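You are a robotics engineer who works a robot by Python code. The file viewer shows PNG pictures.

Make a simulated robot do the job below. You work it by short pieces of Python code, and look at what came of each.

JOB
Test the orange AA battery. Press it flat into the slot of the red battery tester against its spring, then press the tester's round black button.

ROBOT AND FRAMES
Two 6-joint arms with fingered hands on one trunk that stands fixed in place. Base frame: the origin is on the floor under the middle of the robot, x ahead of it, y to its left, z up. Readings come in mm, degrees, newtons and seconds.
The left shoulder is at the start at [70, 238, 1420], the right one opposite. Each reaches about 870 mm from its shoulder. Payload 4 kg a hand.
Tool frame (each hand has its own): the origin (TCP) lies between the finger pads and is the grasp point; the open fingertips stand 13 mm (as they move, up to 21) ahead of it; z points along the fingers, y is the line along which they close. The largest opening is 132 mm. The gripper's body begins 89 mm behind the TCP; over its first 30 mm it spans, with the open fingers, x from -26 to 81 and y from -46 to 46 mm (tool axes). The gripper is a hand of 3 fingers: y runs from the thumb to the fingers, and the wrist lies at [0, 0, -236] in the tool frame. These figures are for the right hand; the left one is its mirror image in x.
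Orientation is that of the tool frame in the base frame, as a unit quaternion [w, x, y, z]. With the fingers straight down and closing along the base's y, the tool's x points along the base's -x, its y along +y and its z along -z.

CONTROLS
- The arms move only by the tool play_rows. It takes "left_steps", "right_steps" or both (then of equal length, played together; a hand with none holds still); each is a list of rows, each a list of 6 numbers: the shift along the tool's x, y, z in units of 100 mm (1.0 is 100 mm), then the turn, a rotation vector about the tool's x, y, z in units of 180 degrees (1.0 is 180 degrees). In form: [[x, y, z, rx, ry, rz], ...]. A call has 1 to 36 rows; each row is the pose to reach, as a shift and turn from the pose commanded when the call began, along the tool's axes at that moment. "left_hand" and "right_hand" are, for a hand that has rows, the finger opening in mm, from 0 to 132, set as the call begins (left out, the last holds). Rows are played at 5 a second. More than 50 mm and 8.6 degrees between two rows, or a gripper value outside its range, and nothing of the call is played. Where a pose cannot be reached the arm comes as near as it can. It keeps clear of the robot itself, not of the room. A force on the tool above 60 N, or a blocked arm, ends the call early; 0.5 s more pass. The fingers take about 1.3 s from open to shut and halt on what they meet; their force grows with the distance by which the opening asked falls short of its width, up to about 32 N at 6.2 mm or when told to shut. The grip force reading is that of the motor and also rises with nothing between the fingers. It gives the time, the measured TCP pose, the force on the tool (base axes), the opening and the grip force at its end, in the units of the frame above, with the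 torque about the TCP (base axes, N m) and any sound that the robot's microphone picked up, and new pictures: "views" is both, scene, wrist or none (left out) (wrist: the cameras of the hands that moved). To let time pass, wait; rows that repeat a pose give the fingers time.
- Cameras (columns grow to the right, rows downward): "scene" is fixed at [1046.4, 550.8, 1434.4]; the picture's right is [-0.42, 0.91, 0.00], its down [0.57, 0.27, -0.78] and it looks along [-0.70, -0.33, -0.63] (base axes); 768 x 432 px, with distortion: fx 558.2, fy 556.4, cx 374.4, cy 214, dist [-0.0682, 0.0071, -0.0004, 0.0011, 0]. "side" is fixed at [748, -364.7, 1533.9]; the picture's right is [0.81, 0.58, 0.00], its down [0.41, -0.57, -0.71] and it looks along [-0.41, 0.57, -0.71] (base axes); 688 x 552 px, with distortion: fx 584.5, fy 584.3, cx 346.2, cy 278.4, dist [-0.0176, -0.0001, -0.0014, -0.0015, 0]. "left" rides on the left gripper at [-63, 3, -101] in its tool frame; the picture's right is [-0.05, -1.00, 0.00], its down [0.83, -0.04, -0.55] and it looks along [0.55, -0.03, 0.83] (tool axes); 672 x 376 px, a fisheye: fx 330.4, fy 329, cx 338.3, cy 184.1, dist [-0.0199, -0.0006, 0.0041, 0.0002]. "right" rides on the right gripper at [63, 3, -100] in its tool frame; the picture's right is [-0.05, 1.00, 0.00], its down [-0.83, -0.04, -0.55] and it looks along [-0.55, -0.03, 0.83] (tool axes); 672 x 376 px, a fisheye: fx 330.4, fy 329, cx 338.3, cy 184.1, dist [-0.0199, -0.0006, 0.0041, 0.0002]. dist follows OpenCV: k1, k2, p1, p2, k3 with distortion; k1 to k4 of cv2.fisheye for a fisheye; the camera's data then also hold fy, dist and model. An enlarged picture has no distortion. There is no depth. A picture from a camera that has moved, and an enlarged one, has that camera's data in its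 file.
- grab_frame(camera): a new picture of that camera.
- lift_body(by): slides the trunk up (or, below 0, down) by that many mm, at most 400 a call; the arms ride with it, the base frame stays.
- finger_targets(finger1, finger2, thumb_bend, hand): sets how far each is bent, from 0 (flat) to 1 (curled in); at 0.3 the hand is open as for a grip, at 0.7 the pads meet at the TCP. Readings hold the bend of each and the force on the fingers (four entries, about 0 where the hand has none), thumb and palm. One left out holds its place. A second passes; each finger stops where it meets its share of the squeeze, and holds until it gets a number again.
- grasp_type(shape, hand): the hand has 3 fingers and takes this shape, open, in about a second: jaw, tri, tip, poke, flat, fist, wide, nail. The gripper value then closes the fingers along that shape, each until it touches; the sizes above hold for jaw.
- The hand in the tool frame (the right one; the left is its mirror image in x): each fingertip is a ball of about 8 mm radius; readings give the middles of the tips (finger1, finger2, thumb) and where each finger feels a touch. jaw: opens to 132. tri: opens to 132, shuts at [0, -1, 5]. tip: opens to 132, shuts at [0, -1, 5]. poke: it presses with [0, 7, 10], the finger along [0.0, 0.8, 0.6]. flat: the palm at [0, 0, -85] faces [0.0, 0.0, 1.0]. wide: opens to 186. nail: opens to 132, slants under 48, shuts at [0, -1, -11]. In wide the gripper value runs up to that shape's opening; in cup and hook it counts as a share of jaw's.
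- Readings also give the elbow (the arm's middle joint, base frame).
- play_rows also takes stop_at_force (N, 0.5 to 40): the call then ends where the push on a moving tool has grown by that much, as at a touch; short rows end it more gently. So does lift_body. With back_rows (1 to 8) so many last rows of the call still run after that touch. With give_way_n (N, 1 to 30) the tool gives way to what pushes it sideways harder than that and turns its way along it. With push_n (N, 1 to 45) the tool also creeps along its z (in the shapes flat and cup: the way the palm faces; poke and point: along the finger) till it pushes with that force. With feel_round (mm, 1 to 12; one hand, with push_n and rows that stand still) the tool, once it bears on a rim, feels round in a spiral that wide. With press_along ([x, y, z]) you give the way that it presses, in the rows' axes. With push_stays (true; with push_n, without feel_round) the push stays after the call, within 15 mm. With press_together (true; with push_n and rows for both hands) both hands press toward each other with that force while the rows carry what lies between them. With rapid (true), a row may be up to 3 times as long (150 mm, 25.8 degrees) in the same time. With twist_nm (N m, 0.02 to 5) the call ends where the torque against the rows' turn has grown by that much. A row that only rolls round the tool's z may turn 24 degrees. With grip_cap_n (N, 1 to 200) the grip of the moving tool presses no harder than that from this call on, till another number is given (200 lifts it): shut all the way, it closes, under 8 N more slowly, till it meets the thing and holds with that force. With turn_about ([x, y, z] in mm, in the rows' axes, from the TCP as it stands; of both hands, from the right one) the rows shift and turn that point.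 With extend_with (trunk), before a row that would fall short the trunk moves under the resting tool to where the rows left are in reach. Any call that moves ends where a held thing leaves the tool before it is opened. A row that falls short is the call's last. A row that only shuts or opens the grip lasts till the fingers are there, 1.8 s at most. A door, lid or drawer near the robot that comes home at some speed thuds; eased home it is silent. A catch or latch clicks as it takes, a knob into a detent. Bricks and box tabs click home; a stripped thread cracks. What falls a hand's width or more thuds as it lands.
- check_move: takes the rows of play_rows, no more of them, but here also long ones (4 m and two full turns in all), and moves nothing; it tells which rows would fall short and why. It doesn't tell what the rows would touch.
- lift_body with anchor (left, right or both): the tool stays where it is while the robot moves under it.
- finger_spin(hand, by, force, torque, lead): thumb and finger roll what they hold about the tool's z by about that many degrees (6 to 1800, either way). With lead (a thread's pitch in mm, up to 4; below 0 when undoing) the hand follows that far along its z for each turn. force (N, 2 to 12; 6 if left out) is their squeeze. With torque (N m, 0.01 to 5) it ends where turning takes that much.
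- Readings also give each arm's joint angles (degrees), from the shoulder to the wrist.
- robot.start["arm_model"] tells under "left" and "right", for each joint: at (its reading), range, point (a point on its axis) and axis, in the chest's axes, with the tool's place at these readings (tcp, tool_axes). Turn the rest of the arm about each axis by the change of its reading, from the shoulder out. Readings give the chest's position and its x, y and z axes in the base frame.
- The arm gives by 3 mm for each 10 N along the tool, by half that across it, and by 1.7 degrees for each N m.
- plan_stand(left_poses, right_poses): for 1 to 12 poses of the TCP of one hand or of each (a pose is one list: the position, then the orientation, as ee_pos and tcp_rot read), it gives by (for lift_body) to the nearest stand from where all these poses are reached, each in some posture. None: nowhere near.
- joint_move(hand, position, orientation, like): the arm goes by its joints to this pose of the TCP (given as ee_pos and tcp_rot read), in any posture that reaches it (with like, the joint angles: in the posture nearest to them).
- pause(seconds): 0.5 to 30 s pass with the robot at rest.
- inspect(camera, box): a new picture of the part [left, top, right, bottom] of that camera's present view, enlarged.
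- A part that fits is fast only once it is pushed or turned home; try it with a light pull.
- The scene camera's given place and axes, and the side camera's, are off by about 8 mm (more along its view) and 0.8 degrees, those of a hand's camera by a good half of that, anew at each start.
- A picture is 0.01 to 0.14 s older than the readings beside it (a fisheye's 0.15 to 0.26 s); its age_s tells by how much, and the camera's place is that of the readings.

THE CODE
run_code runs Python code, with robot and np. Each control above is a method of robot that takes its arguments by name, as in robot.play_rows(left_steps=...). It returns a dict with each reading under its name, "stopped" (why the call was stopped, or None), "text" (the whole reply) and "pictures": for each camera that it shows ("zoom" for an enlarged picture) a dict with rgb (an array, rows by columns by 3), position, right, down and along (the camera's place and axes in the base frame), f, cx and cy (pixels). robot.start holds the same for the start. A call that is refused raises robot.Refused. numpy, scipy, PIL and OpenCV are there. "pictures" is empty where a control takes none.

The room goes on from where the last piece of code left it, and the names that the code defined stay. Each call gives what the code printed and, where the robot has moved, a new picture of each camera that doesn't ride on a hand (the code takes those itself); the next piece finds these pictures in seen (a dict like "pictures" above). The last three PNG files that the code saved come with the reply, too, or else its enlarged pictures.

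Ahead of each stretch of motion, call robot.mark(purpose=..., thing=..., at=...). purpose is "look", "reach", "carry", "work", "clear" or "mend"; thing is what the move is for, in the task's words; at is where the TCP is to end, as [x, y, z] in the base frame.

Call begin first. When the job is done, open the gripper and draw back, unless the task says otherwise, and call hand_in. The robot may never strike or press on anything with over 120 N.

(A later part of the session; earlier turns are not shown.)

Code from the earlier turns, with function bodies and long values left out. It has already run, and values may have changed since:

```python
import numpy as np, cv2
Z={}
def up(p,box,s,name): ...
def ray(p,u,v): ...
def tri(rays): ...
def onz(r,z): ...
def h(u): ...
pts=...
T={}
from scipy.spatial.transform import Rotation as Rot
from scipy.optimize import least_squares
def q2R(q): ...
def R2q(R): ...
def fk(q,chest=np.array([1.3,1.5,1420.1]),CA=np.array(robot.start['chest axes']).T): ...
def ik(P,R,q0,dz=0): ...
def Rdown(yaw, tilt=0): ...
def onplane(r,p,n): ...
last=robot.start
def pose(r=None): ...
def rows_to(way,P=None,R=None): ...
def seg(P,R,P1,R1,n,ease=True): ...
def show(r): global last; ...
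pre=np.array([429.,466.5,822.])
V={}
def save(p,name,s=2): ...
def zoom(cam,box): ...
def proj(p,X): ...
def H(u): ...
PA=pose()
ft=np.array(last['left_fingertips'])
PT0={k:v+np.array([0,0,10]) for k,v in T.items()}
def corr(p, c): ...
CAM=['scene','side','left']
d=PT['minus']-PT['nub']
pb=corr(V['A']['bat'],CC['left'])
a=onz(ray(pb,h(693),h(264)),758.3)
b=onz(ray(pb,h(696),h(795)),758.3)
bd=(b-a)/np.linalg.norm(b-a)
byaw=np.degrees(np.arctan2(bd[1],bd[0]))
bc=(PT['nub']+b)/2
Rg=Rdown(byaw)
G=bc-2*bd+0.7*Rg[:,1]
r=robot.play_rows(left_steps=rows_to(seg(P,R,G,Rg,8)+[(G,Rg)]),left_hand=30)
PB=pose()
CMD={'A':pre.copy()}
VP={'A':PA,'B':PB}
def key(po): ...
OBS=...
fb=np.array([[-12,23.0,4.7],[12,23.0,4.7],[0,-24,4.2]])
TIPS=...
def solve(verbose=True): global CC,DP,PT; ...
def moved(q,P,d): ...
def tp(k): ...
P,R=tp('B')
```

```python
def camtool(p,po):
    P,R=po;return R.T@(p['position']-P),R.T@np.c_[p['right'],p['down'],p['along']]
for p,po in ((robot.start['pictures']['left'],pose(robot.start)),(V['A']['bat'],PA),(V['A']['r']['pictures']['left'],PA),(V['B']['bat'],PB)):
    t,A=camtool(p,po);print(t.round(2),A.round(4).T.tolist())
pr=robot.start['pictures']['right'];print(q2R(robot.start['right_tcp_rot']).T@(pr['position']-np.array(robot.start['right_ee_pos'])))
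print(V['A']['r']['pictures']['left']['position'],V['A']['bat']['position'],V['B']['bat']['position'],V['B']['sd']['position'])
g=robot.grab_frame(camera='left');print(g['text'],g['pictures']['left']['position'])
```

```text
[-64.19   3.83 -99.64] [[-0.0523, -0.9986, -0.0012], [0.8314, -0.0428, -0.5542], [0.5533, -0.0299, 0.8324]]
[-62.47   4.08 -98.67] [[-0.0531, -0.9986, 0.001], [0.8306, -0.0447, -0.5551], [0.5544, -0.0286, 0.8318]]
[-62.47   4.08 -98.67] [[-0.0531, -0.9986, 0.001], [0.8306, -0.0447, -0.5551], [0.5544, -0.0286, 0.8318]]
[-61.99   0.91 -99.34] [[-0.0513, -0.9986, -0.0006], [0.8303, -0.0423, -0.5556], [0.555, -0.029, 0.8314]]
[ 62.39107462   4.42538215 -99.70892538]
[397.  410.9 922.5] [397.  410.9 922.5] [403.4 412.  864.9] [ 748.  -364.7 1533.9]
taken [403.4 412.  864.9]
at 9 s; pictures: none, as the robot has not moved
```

```python
MT=np.array([-63,3,-100.5]);MA=np.array([[-0.0525,-0.9986,0],[0.8307,-0.0437,-0.555],[0.5543,-0.0291,0.8318]]).T
U,_,Vt=np.linalg.svd(MA);MA=U@Vt
def fuse(po,p):
    A=np.c_[p['right'],p['down'],p['along']];Rc=A@MA.T
    R=Rot.from_matrix([po[1],Rc]).mean().as_matrix()
    P=(po[0]+p['position']-R@MT)/2
    po[0][:]=P;po[1][:]=R
def rig(p,po):
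    p['position']=po[0]+po[1]@MT;p['right'],p['down'],p['along']=(po[1]@MA).T
fuse(PA,V['A']['bat']);fuse(PB,V['B']['bat'])
for p,po in ((V['A']['bat'],PA),(V['A']['tes'],PA),(V['B']['bat'],PB)): rig(p,po)
solve()
P,R=tp('B')
for n in ('nub','plus','minus'): print(n,(R.T@(PT[n]-P)).round(1))
```

```text
cost 13.118963127615801
scene [ -3.31  -1.02 -12.33   0.37  -0.09  -0.86]
side [-0.51 -3.33  1.5   0.17  0.12 -0.05]
left [ 2.39 -0.84  3.79  0.04 -0.09 -0.1 ]
A [ 0.09  0.1  -0.65 -0.02 -0.02 -0.01] [426.7 466.5 822.3] [-2.3  0.   0.3]
B [-0.11 -0.08  0.43  0.01  0.    0.02] [432.3 467.4 765.5] [-2.4 -0.1  0.1]
bot far-right [481.8 560.8 750.1]
bot near-right [428.8 508.  750. ]
button [383.4 574.9 773.7]
lcd fl [453.1 580.5 769.7]
lcd fr [472.7 560.6 769.7]
lcd nl [409.1 536.8 769.7]
lcd nr [428.8 517.  769.7]
minus [444.9 491.6 756.4]
nub [420.7 447.9 756.8]
plus [423.7 452.9 763.8]
slot fl [428.7 600.1 769.1]
slot fr [441.9 586.5 769.1]
slot nl [390.  561.6 769.1]
slot nr [402.9 548.3 769.1]
top far-left [418.  625.2 769. ]
top far-right [481.9 560.8 769. ]
top near-left [364.6 572.1 769. ]
top near-right [429.  507.7 769.5]
[('left', 'A', 'minus', array([1.3, 7. ])), ('left', 'A', 'tip', array([-14. ,   5.7])), ('left', 'A', 'tip', array([17.8,  1.2])), ('left', 'B', 'tip', array([-6.7, -6.8])), ('left', 'B', 'tip', array([-2.4,  6.2])), ('left', 'B', 'tip', array([ 9.9, -3.1])), ('side', 'B', 'tip', array([-5.7, -6.6]))]
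nub [-22.7  -0.7   8.7]
plus [-16.8  -0.5   1.6]
minus [27.3 -0.9  9. ]
at 9 s; pictures: none, as the robot has not moved
```

```python
r=robot.play_rows(left_steps=[[0,0,0,0,0,0]]*2,left_hand=0,grip_cap_n=12);show(r)
V['C']=dict(r=r,bat=zoom('left',[225,55,425,255]),sd=zoom('side',[430,205,510,280]),sc=zoom('scene',[455,280,545,340]))
save(V['C']['bat'],'a.png');save(V['C']['sd'],'b.png');save(V['C']['sc'],'c.png')
```

```text
time_s: 10.6
left_ee_pos: [432.7, 466.4, 765.9]
left_tcp_rot: [0.001, 0.862, 0.506, 0.001]
left_wrist_force: [-0.2, 1.0, 1.1]
left_mean force: [0.01, 0.09, 0.39]
left_torque: [-0.01, 0.01, -0.02]
left_grip_width: 10.3
left_gripper_force: 11.7
left_shape: jaw
left_bend: [0.67, 0.67, 0.67]
left_finger forces: [4.4, 4.5, 0.0, 0.0, 9.3, 0.0]
left_fingertips: [[-12.4, 12.8, 4.7], [11.3, 12.5, 5.1], [0.0, -11.7, 3.5]]
left_touch: [[-12.6, 7.7, 6.5], [11.7, 6.7, 7.6], [0.2, -7.2, 5.4]]
left_joint angles: [3.9, 36.5, 0.0, 83.7, 36.5, -88.6, -32.9]
left_elbow: [118.3, 430.7, 1034.9]
left joints allow a turn about the tool's z of: [130.0, -200.0]
trunk travel left (down, up): [-735.0, 205.0]
chest position: [2.0, 1.6, 1287.9]
at 11 s; pictures: scene, side, a.png, b.png, c.png
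```

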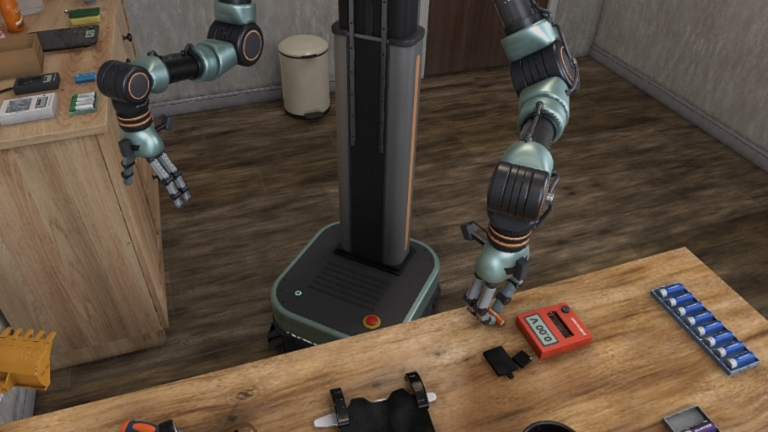

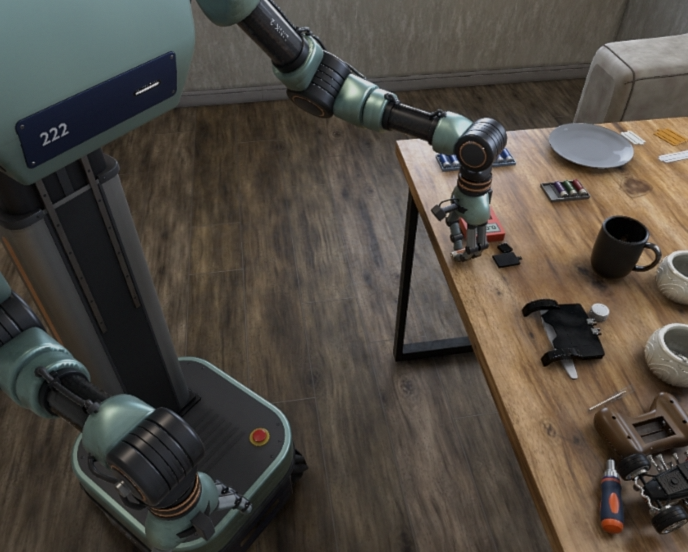

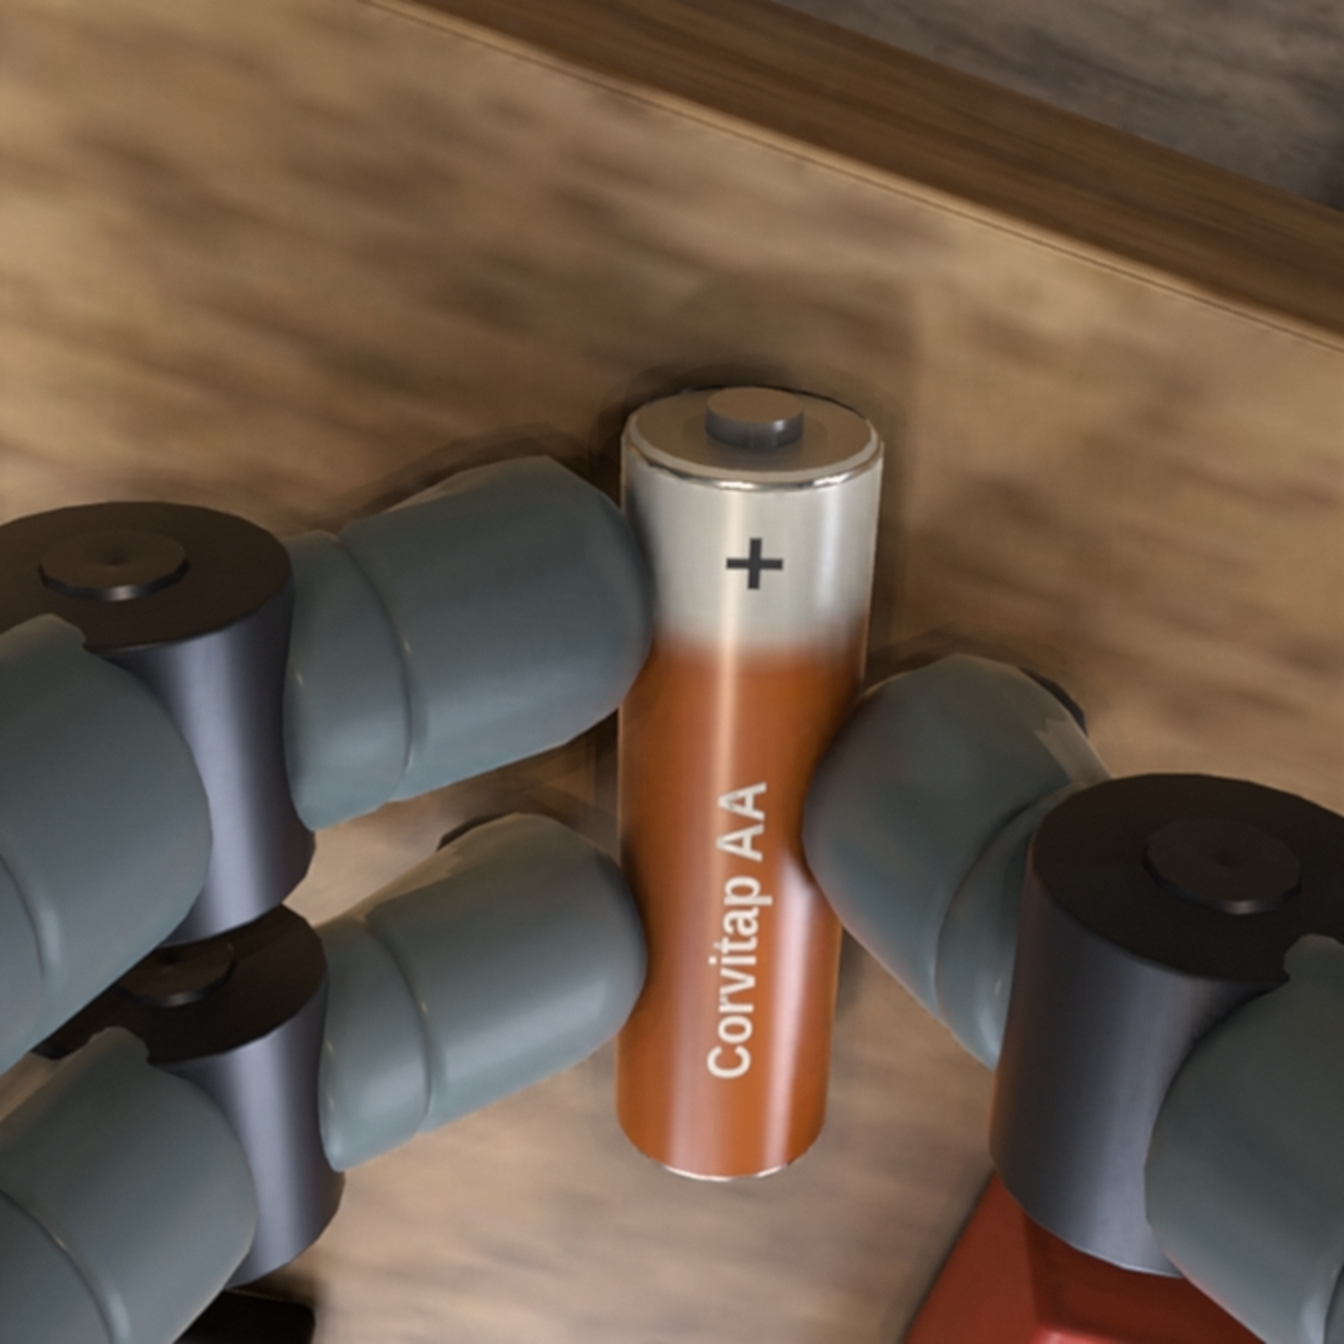

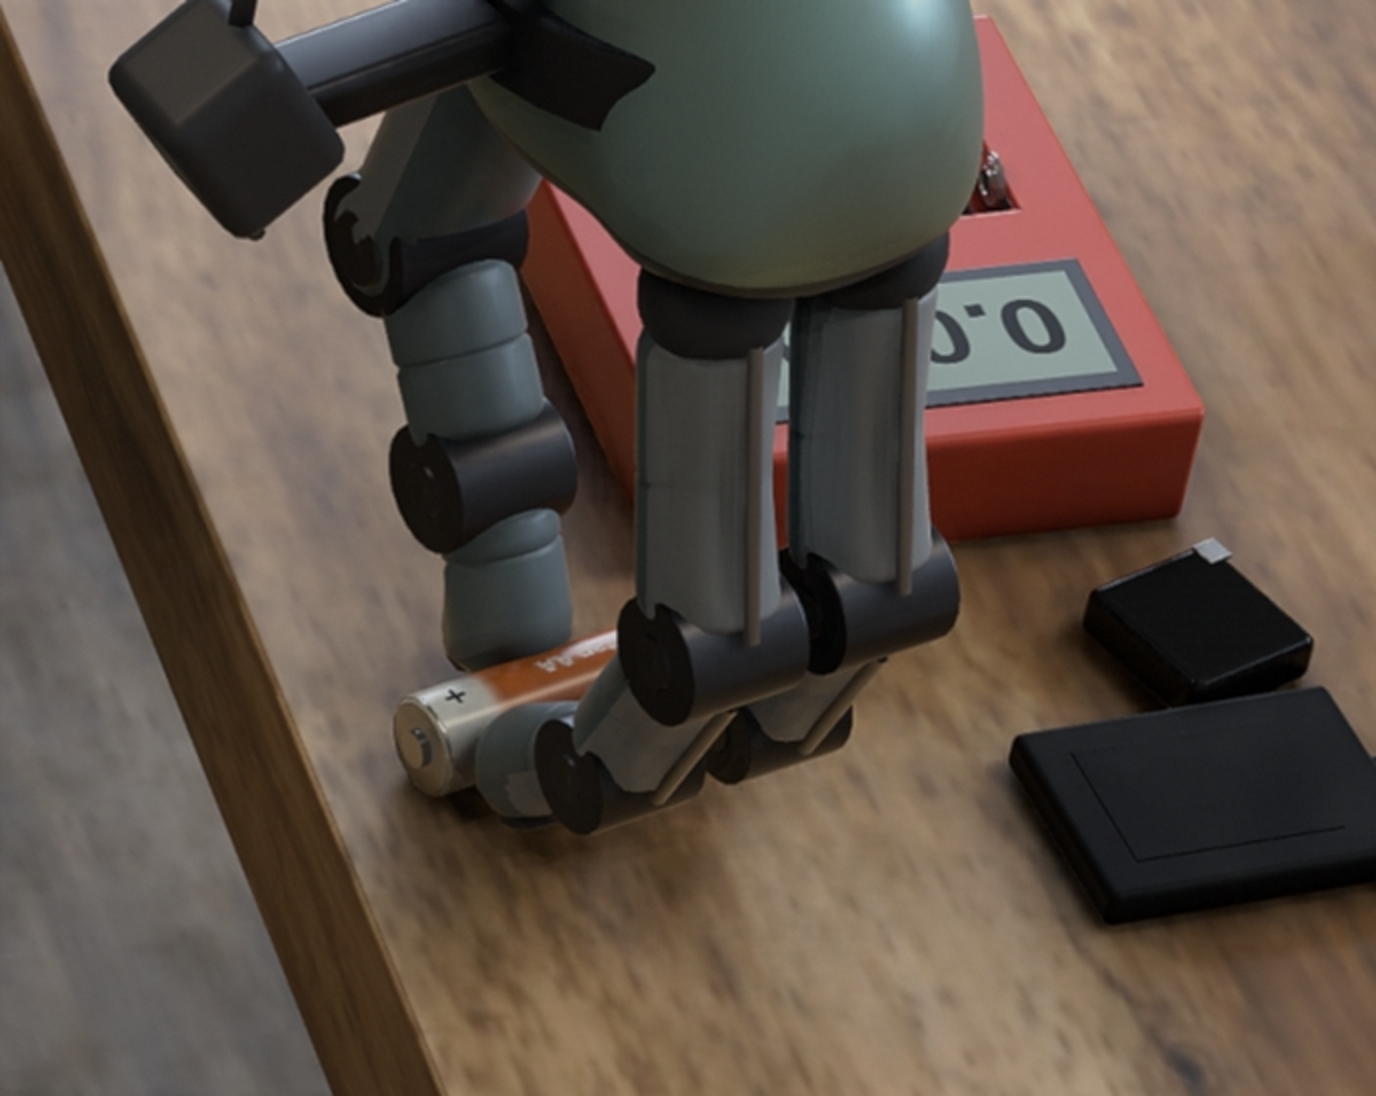

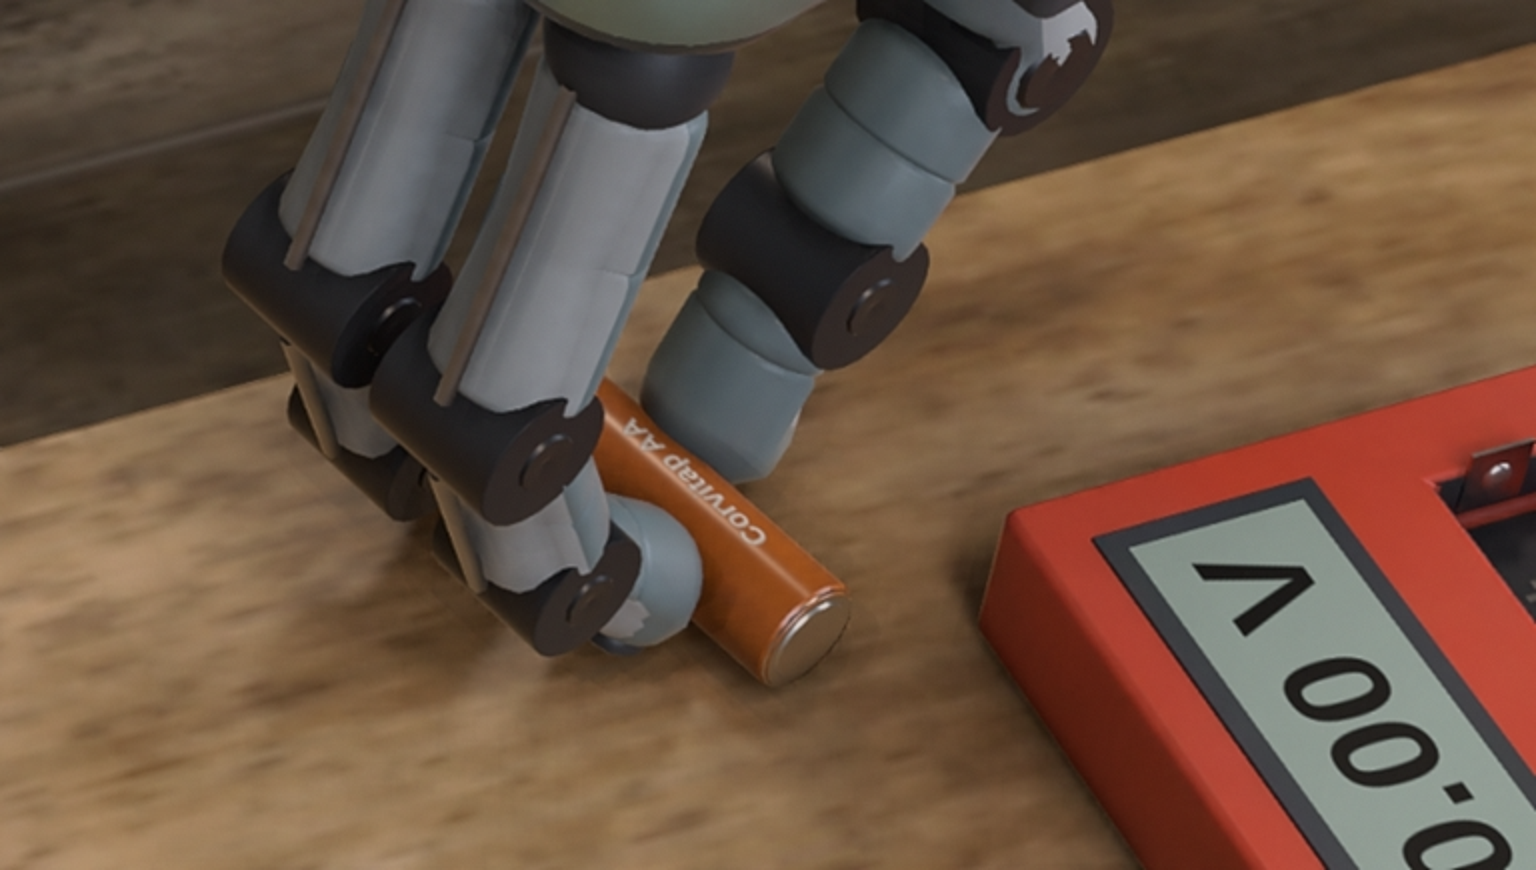

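```python
CP=np.array([432.4,467.2,765.6]);CR=Rg.copy()   # commanded pose, in the fitted frame
OFF=CP-CMD['B']
def go(way,**kw):
    global CP,CR
    r=robot.play_rows(left_steps=rows_to(way,CP,CR),**kw)
    if not r['stopped']: CP,CR=np.array(way[-1][0]),np.array(way[-1][1])
    show(r);print('stopped',r['stopped'],'cmd',CP.round(1));return r
def bez(ctrl,s):
    c=[np.array(x,float) for x in ctrl]
    while len(c)>1: c=[a+(b-a)*s for a,b in zip(c,c[1:])]
    return c[0]
def curve(ctrl,R0,R1,n,r0=0.15,r1=1.0):
    rv=Rot.from_matrix(R0.T@R1).as_rotvec();out=[]
    for i in range(1,n+1):
        s=i/n;s=0.4*s+0.6*(3*s*s-2*s**3);t=np.clip((s-r0)/(r1-r0),0,1)
        out.append((bez(ctrl,s),R0@Rot.from_rotvec(rv*t).as_matrix()))
    return out
SC=np.mean([PT[k] for k in ('slot nr','slot nl','slot fl','slot fr')],0);syaw=44.8
su=np.array([np.cos(np.radians(syaw)),np.sin(np.radians(syaw)),0]);sv=np.array([-su[1],su[0],0]);ez=np.array([0,0,1.])
MIN=np.array([27.7,-0.8,9.0])
def at_minus(u,z,tilt,v=0):
    R=Rdown(syaw,-tilt);return SC+u*su+v*sv+z*ez-R@MIN,R
Ph,Rh=at_minus(20.5,20,8);print(SC,Ph)
way=curve([CP,CP+[0,0,62],Ph+[3,-15,32],Ph],CR,Rh,14)
print(np.array([w[0] for w in way]).round(0))
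print(robot.check_move(left_steps=rows_to(way,CP,CR))['text'])
robot.mark(purpose='carry',thing='orange AA battery',at=[float(x) for x in at_minus(25,4.3,0)[0]])
r=go(way+[way[-1]])
V['D']=dict(r=r,bat=zoom('left',[225,55,425,255]),wide=zoom('left',[150,0,520,330]),sd=zoom('side',[440,175,520,250]),sc=zoom('scene',[505,285,605,362]))
CMD['D']=CP-OFF
save(V['D']['bat'],'a.png');save(V['D']['wide'],'b.png');save(V['D']['sc'],'c.png')
```

```text
[415.86744191 574.10232129 769.11040262] [412.40230059 569.53384495 801.87791014]
[[432. 468. 772.]
 [432. 469. 781.]
 [431. 473. 791.]
 [430. 479. 800.]
 [428. 489. 808.]
 [426. 500. 815.]
 [424. 513. 819.]
 [421. 526. 821.]
 [419. 538. 820.]
 [416. 549. 818.]
 [415. 558. 814.]
 [414. 564. 810.]
 [413. 568. 805.]
 [412. 570. 802.]]
every row is in reach
left fingertips at the last pose, as now bent (base frame): [[413.0, 551.0, 799.0], [430.0, 568.0, 796.0], [404.0, 577.0, 798.0]]
time_s: 11.7
left_ee_pos: [432.7, 468.3, 782.0]
left_tcp_rot: [0.001, 0.862, 0.506, 0.0]
left_wrist_force: [0.4, -0.1, 0.3]
left_torque: [0.03, 0.01, 0.01]
left_grip_width: 0.1
left_gripper_force: 8.0
left_shape: jaw
left_bend: [0.71, 0.71, 0.7]
left_finger forces: [0.1, 0.0, 0.0, 0.1, 0.1, 0.0]
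left_fingertips: [[-11.7, 6.1, 4.7], [11.7, 5.1, 5.5], [0.3, -6.2, 3.6]]
left_joint angles: [3.4, 38.4, 0.0, 86.3, 38.4, -90.4, -31.5]
left_elbow: [113.0, 436.4, 1039.8]
left joints allow a turn about the tool's z of: [140.0, -200.0]
trunk travel left (down, up): [-735.0, 205.0]
chest position: [3.2, -0.0, 1289.1]
stopped in row 4 (left hand): the held thing left the tool; the commanded pose is now the measured one
stopped stopped in row 4 (left hand): the held thing left the tool; the commanded pose is now the measured one cmd [432.4 467.2 765.6]
at 12 s; pictures: scene, side, a.png, b.png, c.png
```

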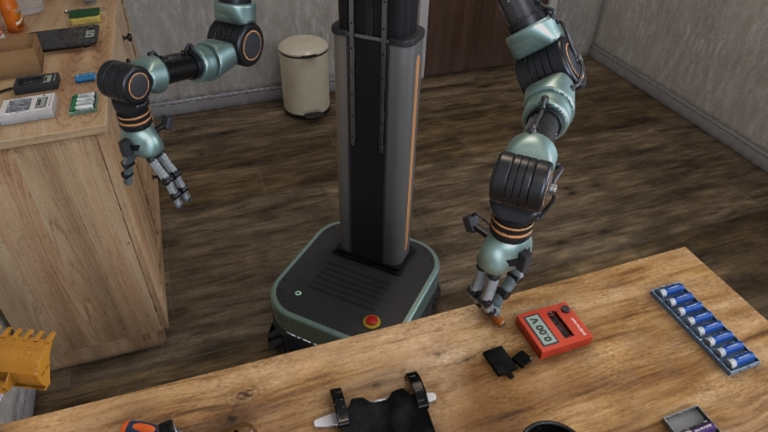

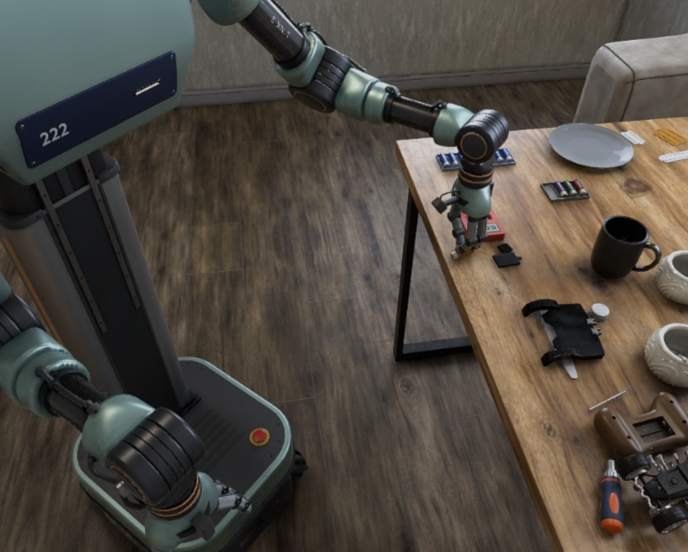

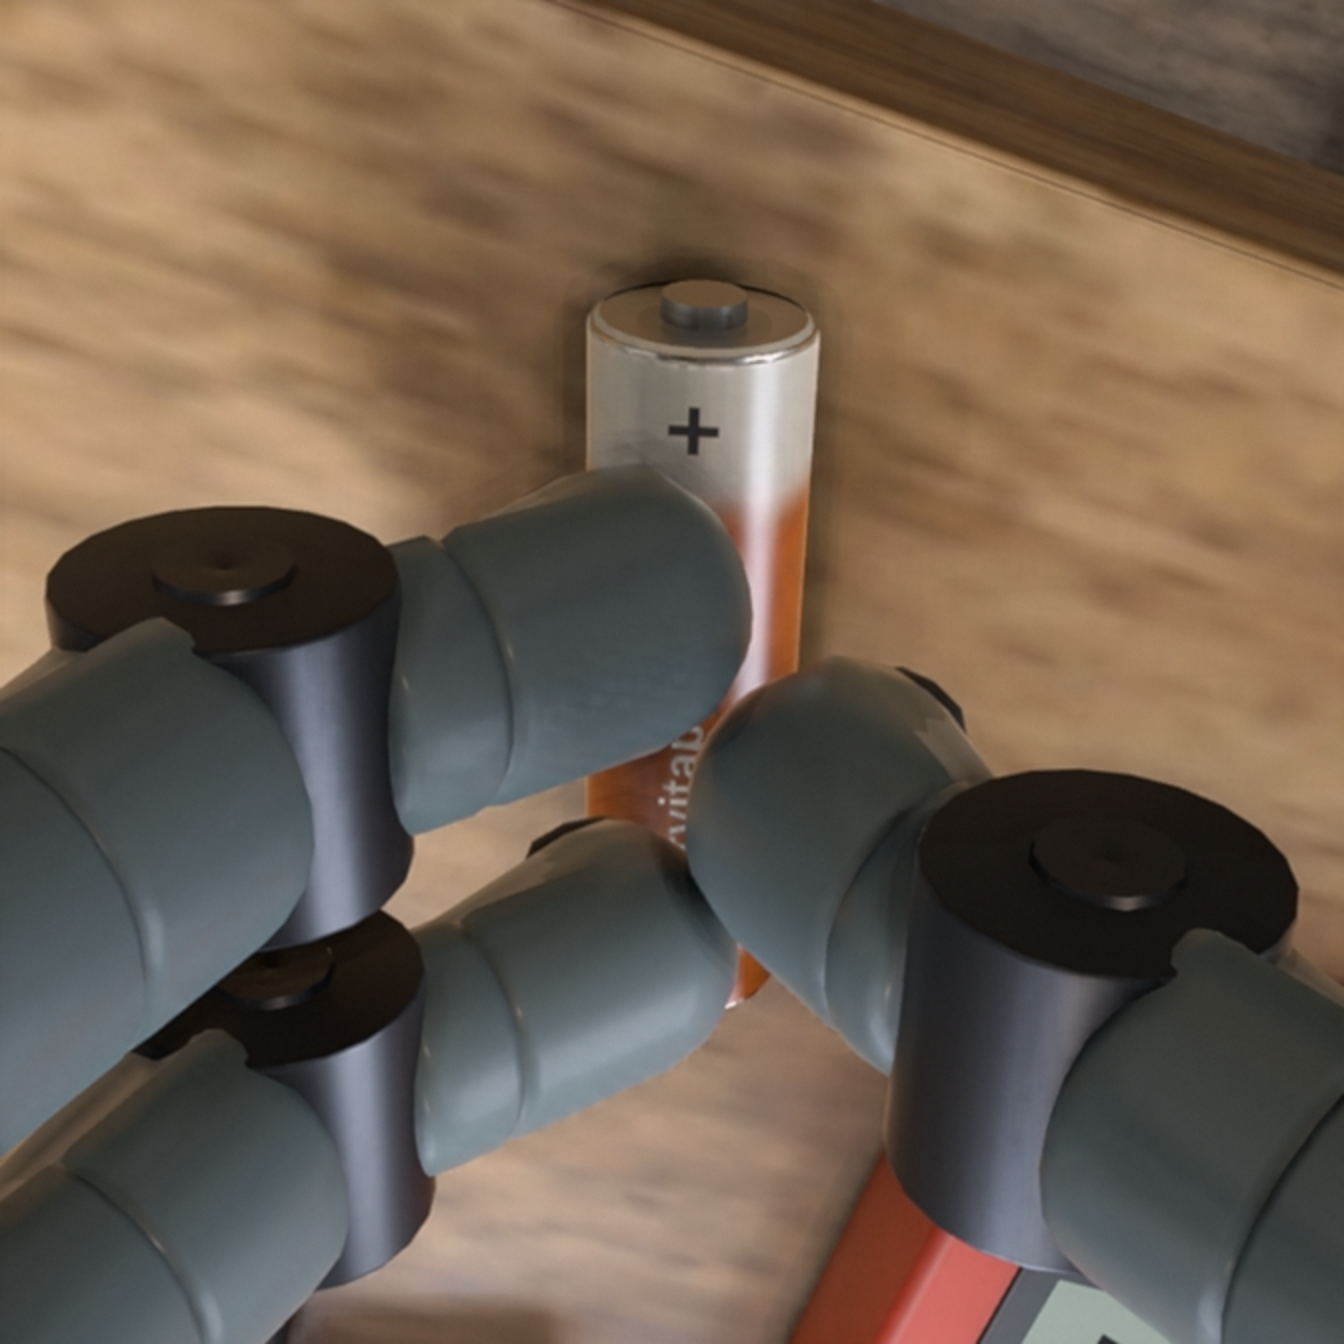

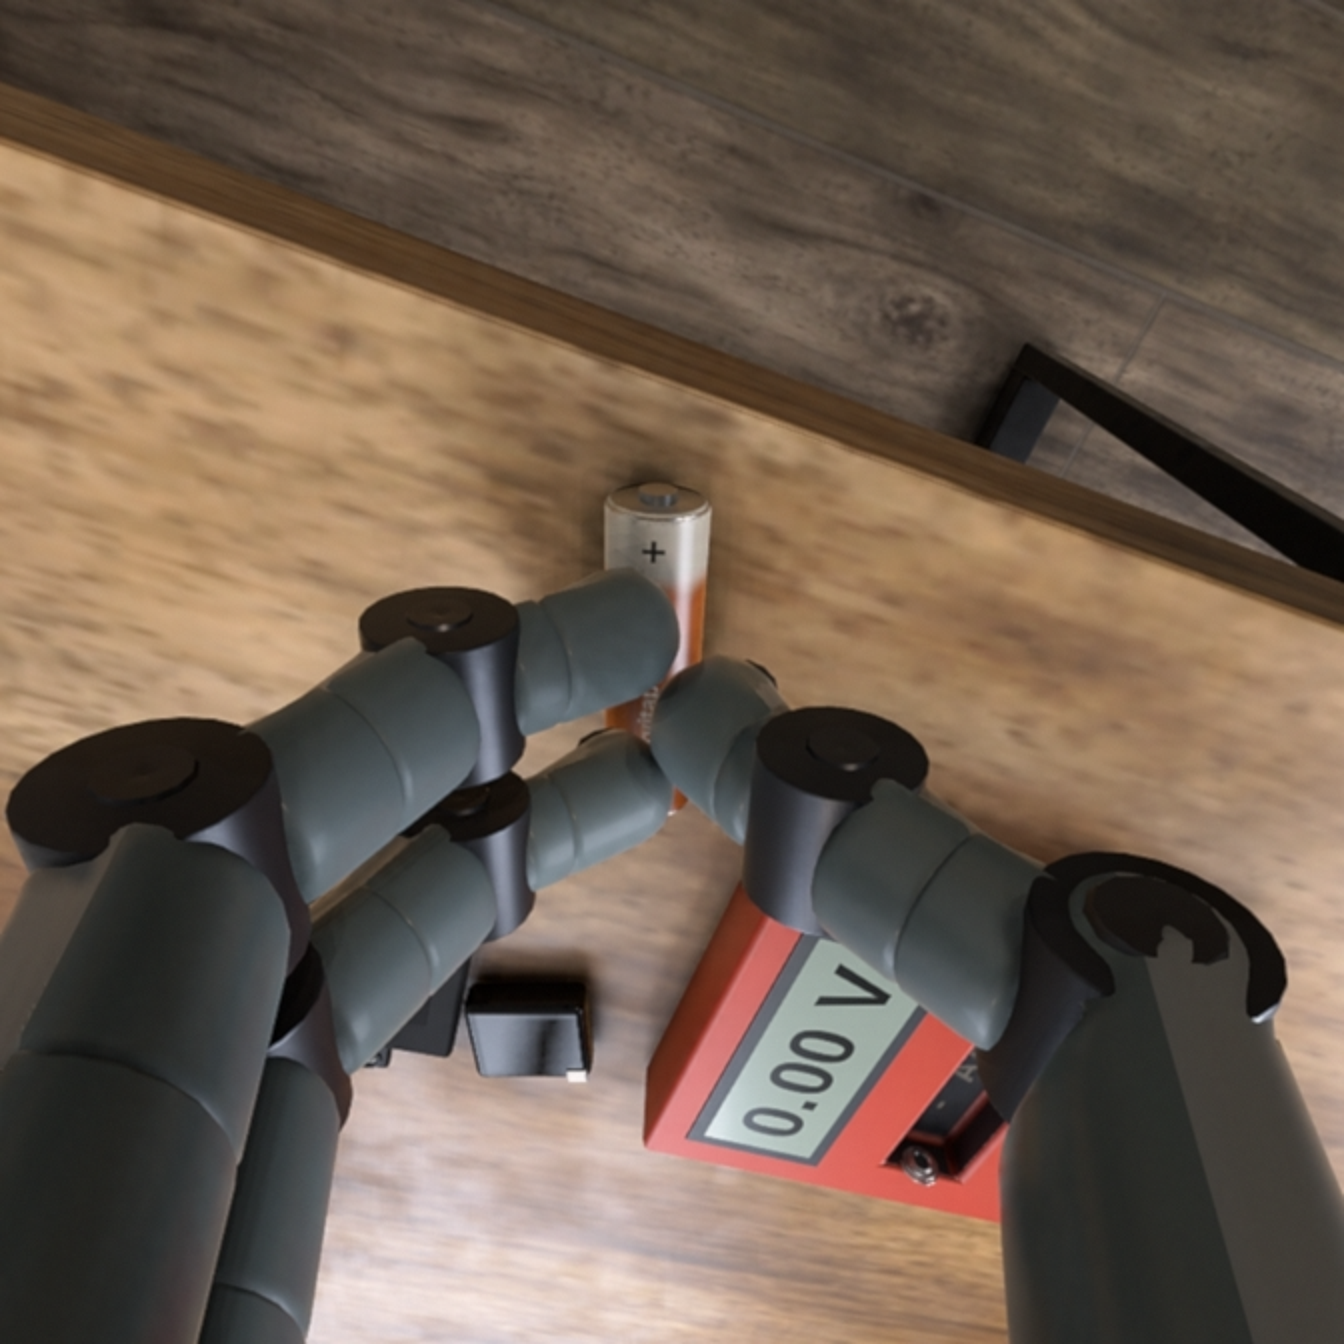

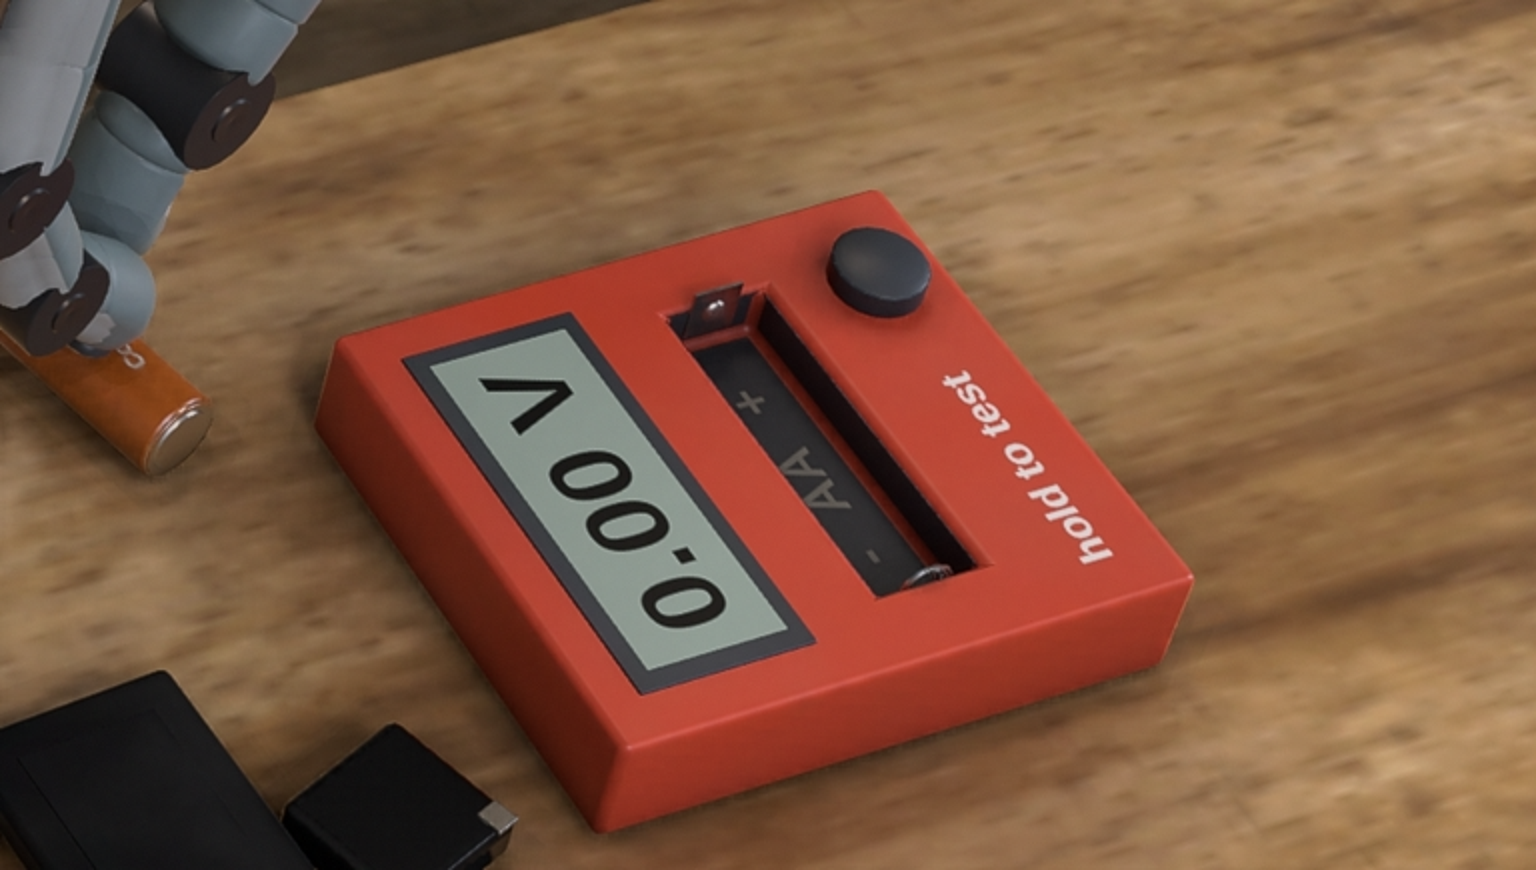

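```python
PD=pose();fuse(PD,V['D']['bat']);rig(V['D']['bat'],PD);rig(V['D']['wide'],PD);VP['D']=PD;CMD.pop('D')
for k,uv,sg in (('lcd fr',(687,1139),2.5),('lcd fl',(818,1167),2.5),('slot fr',(880,1164),2.5),('slot fl',(958,1187),2.5),('top far-right',(645,1146),5)):
    OBS.append(('left',V['D']['wide'],k,uv,sg,PD))
solve()
p=moved(corr(V['D']['bat'],CC['left']),PD[0],DP['D'])
print('nub now',onz(ray(p,h(704),h(297)),PT['nub'][2]).round(1),'plus now',onz(ray(p,h(693),h(431)),PT['plus'][2]).round(1))
ps=corr(V['D']['sc'],CC['scene']);print('minus now',onz(ray(ps,h(180),h(439)),PT['minus'][2]).round(1))
print(tp('D')[0])
```

```text
cost 16.23109075525625
scene [ -3.47  -0.9  -12.68   0.37  -0.09  -0.82]
side [-0.75 -3.32  1.51  0.17  0.14 -0.02]
left [ 2.42 -0.84  3.76  0.04 -0.1  -0.14]
A [ 0.57  0.03 -0.71 -0.03 -0.02 -0.05] [427.2 466.5 822.3] [-1.8 -0.   0.3]
B [ 0.38 -0.16  0.39  0.01  0.    0.02] [432.8 467.3 765.4] [-1.9 -0.1  0. ]
D [-1.73  0.16  0.07 -0.   -0.    0.06] [430.9 468.7 781.8] [430.9 468.7 781.8]
bot far-right [482.3 560.7 750. ]
bot near-right [429.3 507.9 749.9]
button [384.  574.9 773.6]
lcd fl [453.7 580.4 769.6]
lcd fr [473.2 560.5 769.6]
lcd nl [409.6 536.7 769.7]
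lcd nr [429.4 516.9 769.7]
minus [445.4 491.5 756.4]
nub [421.1 447.8 756.7]
plus [424.1 452.8 763.8]
slot fl [429.3 600.  769.1]
slot fr [442.5 586.4 769. ]
slot nl [390.5 561.5 769. ]
slot nr [403.5 548.2 769. ]
top far-left [418.6 625.1 768.9]
top far-right [482.5 560.7 768.9]
top near-left [365.2 572.1 768.9]
top near-right [429.5 507.6 769.5]
[('left', 'A', 'minus', array([1.5, 7. ])), ('left', 'A', 'tip', array([-14. ,   5.4])), ('left', 'A', 'tip', array([17.6,  1.5])), ('left', 'B', 'tip', array([-6.6, -6.9])), ('left', 'B', 'tip', array([ 9.7, -2.8])), ('side', 'B', 'tip', array([-5.6, -6.6]))]
nub now [422.2 447.2 756.7] plus now [425.2 452.2 763.8]
minus now [445.8 491.2 756.4]
[430.9422314  468.66344142 781.84587457]
at 12 s; pictures: none, as the robot has not moved
```

```python
CP=tp('D')[0].copy();CR=Rg.copy()
nb=np.array([422.0,447.3,756.7]);mb=np.array([445.8,491.2,756.5]);bd=(mb-nb)/np.linalg.norm(mb-nb)
R2=Rdown(61.4);G2=(nb+mb)/2-2.3*bd+0.3*R2[:,1];G2[2]=762.0;print(G2)
robot.mark(purpose='mend',thing='orange AA battery',at=[float(x) for x in G2])
way=[(CP+(G2-CP)*np.array([a,a,b]),R2) for a,b in ((.3,.02),(.6,.1),(.9,.3),(1,.55),(1,.75),(1,.87),(1,.94),(1,1),(1,1))]
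r=go(way,left_hand=28,stop_at_force=2.5)
V['E']=dict(r=r,bat=zoom('left',[225,55,425,255]),sd=zoom('side',[430,205,510,280]),sc=zoom('scene',[455,280,545,340]))
save(V['E']['bat'],'a.png');save(V['E']['sd'],'b.png');save(V['E']['sc'],'c.png')
```

```text
[433.06721063 467.08443913 762.        ]
time_s: 14.0
left_ee_pos: [434.4, 465.2, 764.6]
left_tcp_rot: [0.001, 0.86, 0.51, -0.001]
left_wrist_force: [0.7, -0.3, 1.0]
left_torque: [0.03, 0.03, 0.05]
left_grip_width: 28.3
left_gripper_force: 0.1
left_shape: jaw
left_bend: [0.62, 0.62, 0.62]
left_finger forces: [0.0, 0.0, 0.1, 0.1, 1.9, 0.0]
left_fingertips: [[-12.0, 22.0, 5.2], [12.5, 21.2, 5.6], [0.0, -23.1, 4.1]]
left_touch: [-, -, [1.2, -24.6, 15.2]]
left_joint angles: [4.3, 36.1, 0.0, 83.1, 36.1, -88.7, -32.7]
left_elbow: [122.6, 428.3, 1030.9]
left joints allow a turn about the tool's z of: [140.0, -200.0]
trunk travel left (down, up): [-735.0, 205.0]
chest position: [2.7, -0.3, 1289.1]
stopped in row 9 (left hand): the force on the tool changed by as much as was asked; the commanded pose now lies on the row's line, as far along as the tool got
stopped stopped in row 9 (left hand): the force on the tool changed by as much as was asked; the commanded pose now lies on the row's line, as far along as the tool got cmd [430.9 468.7 781.8]
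at 14 s; pictures: scene, side, a.png, b.png, c.png
```

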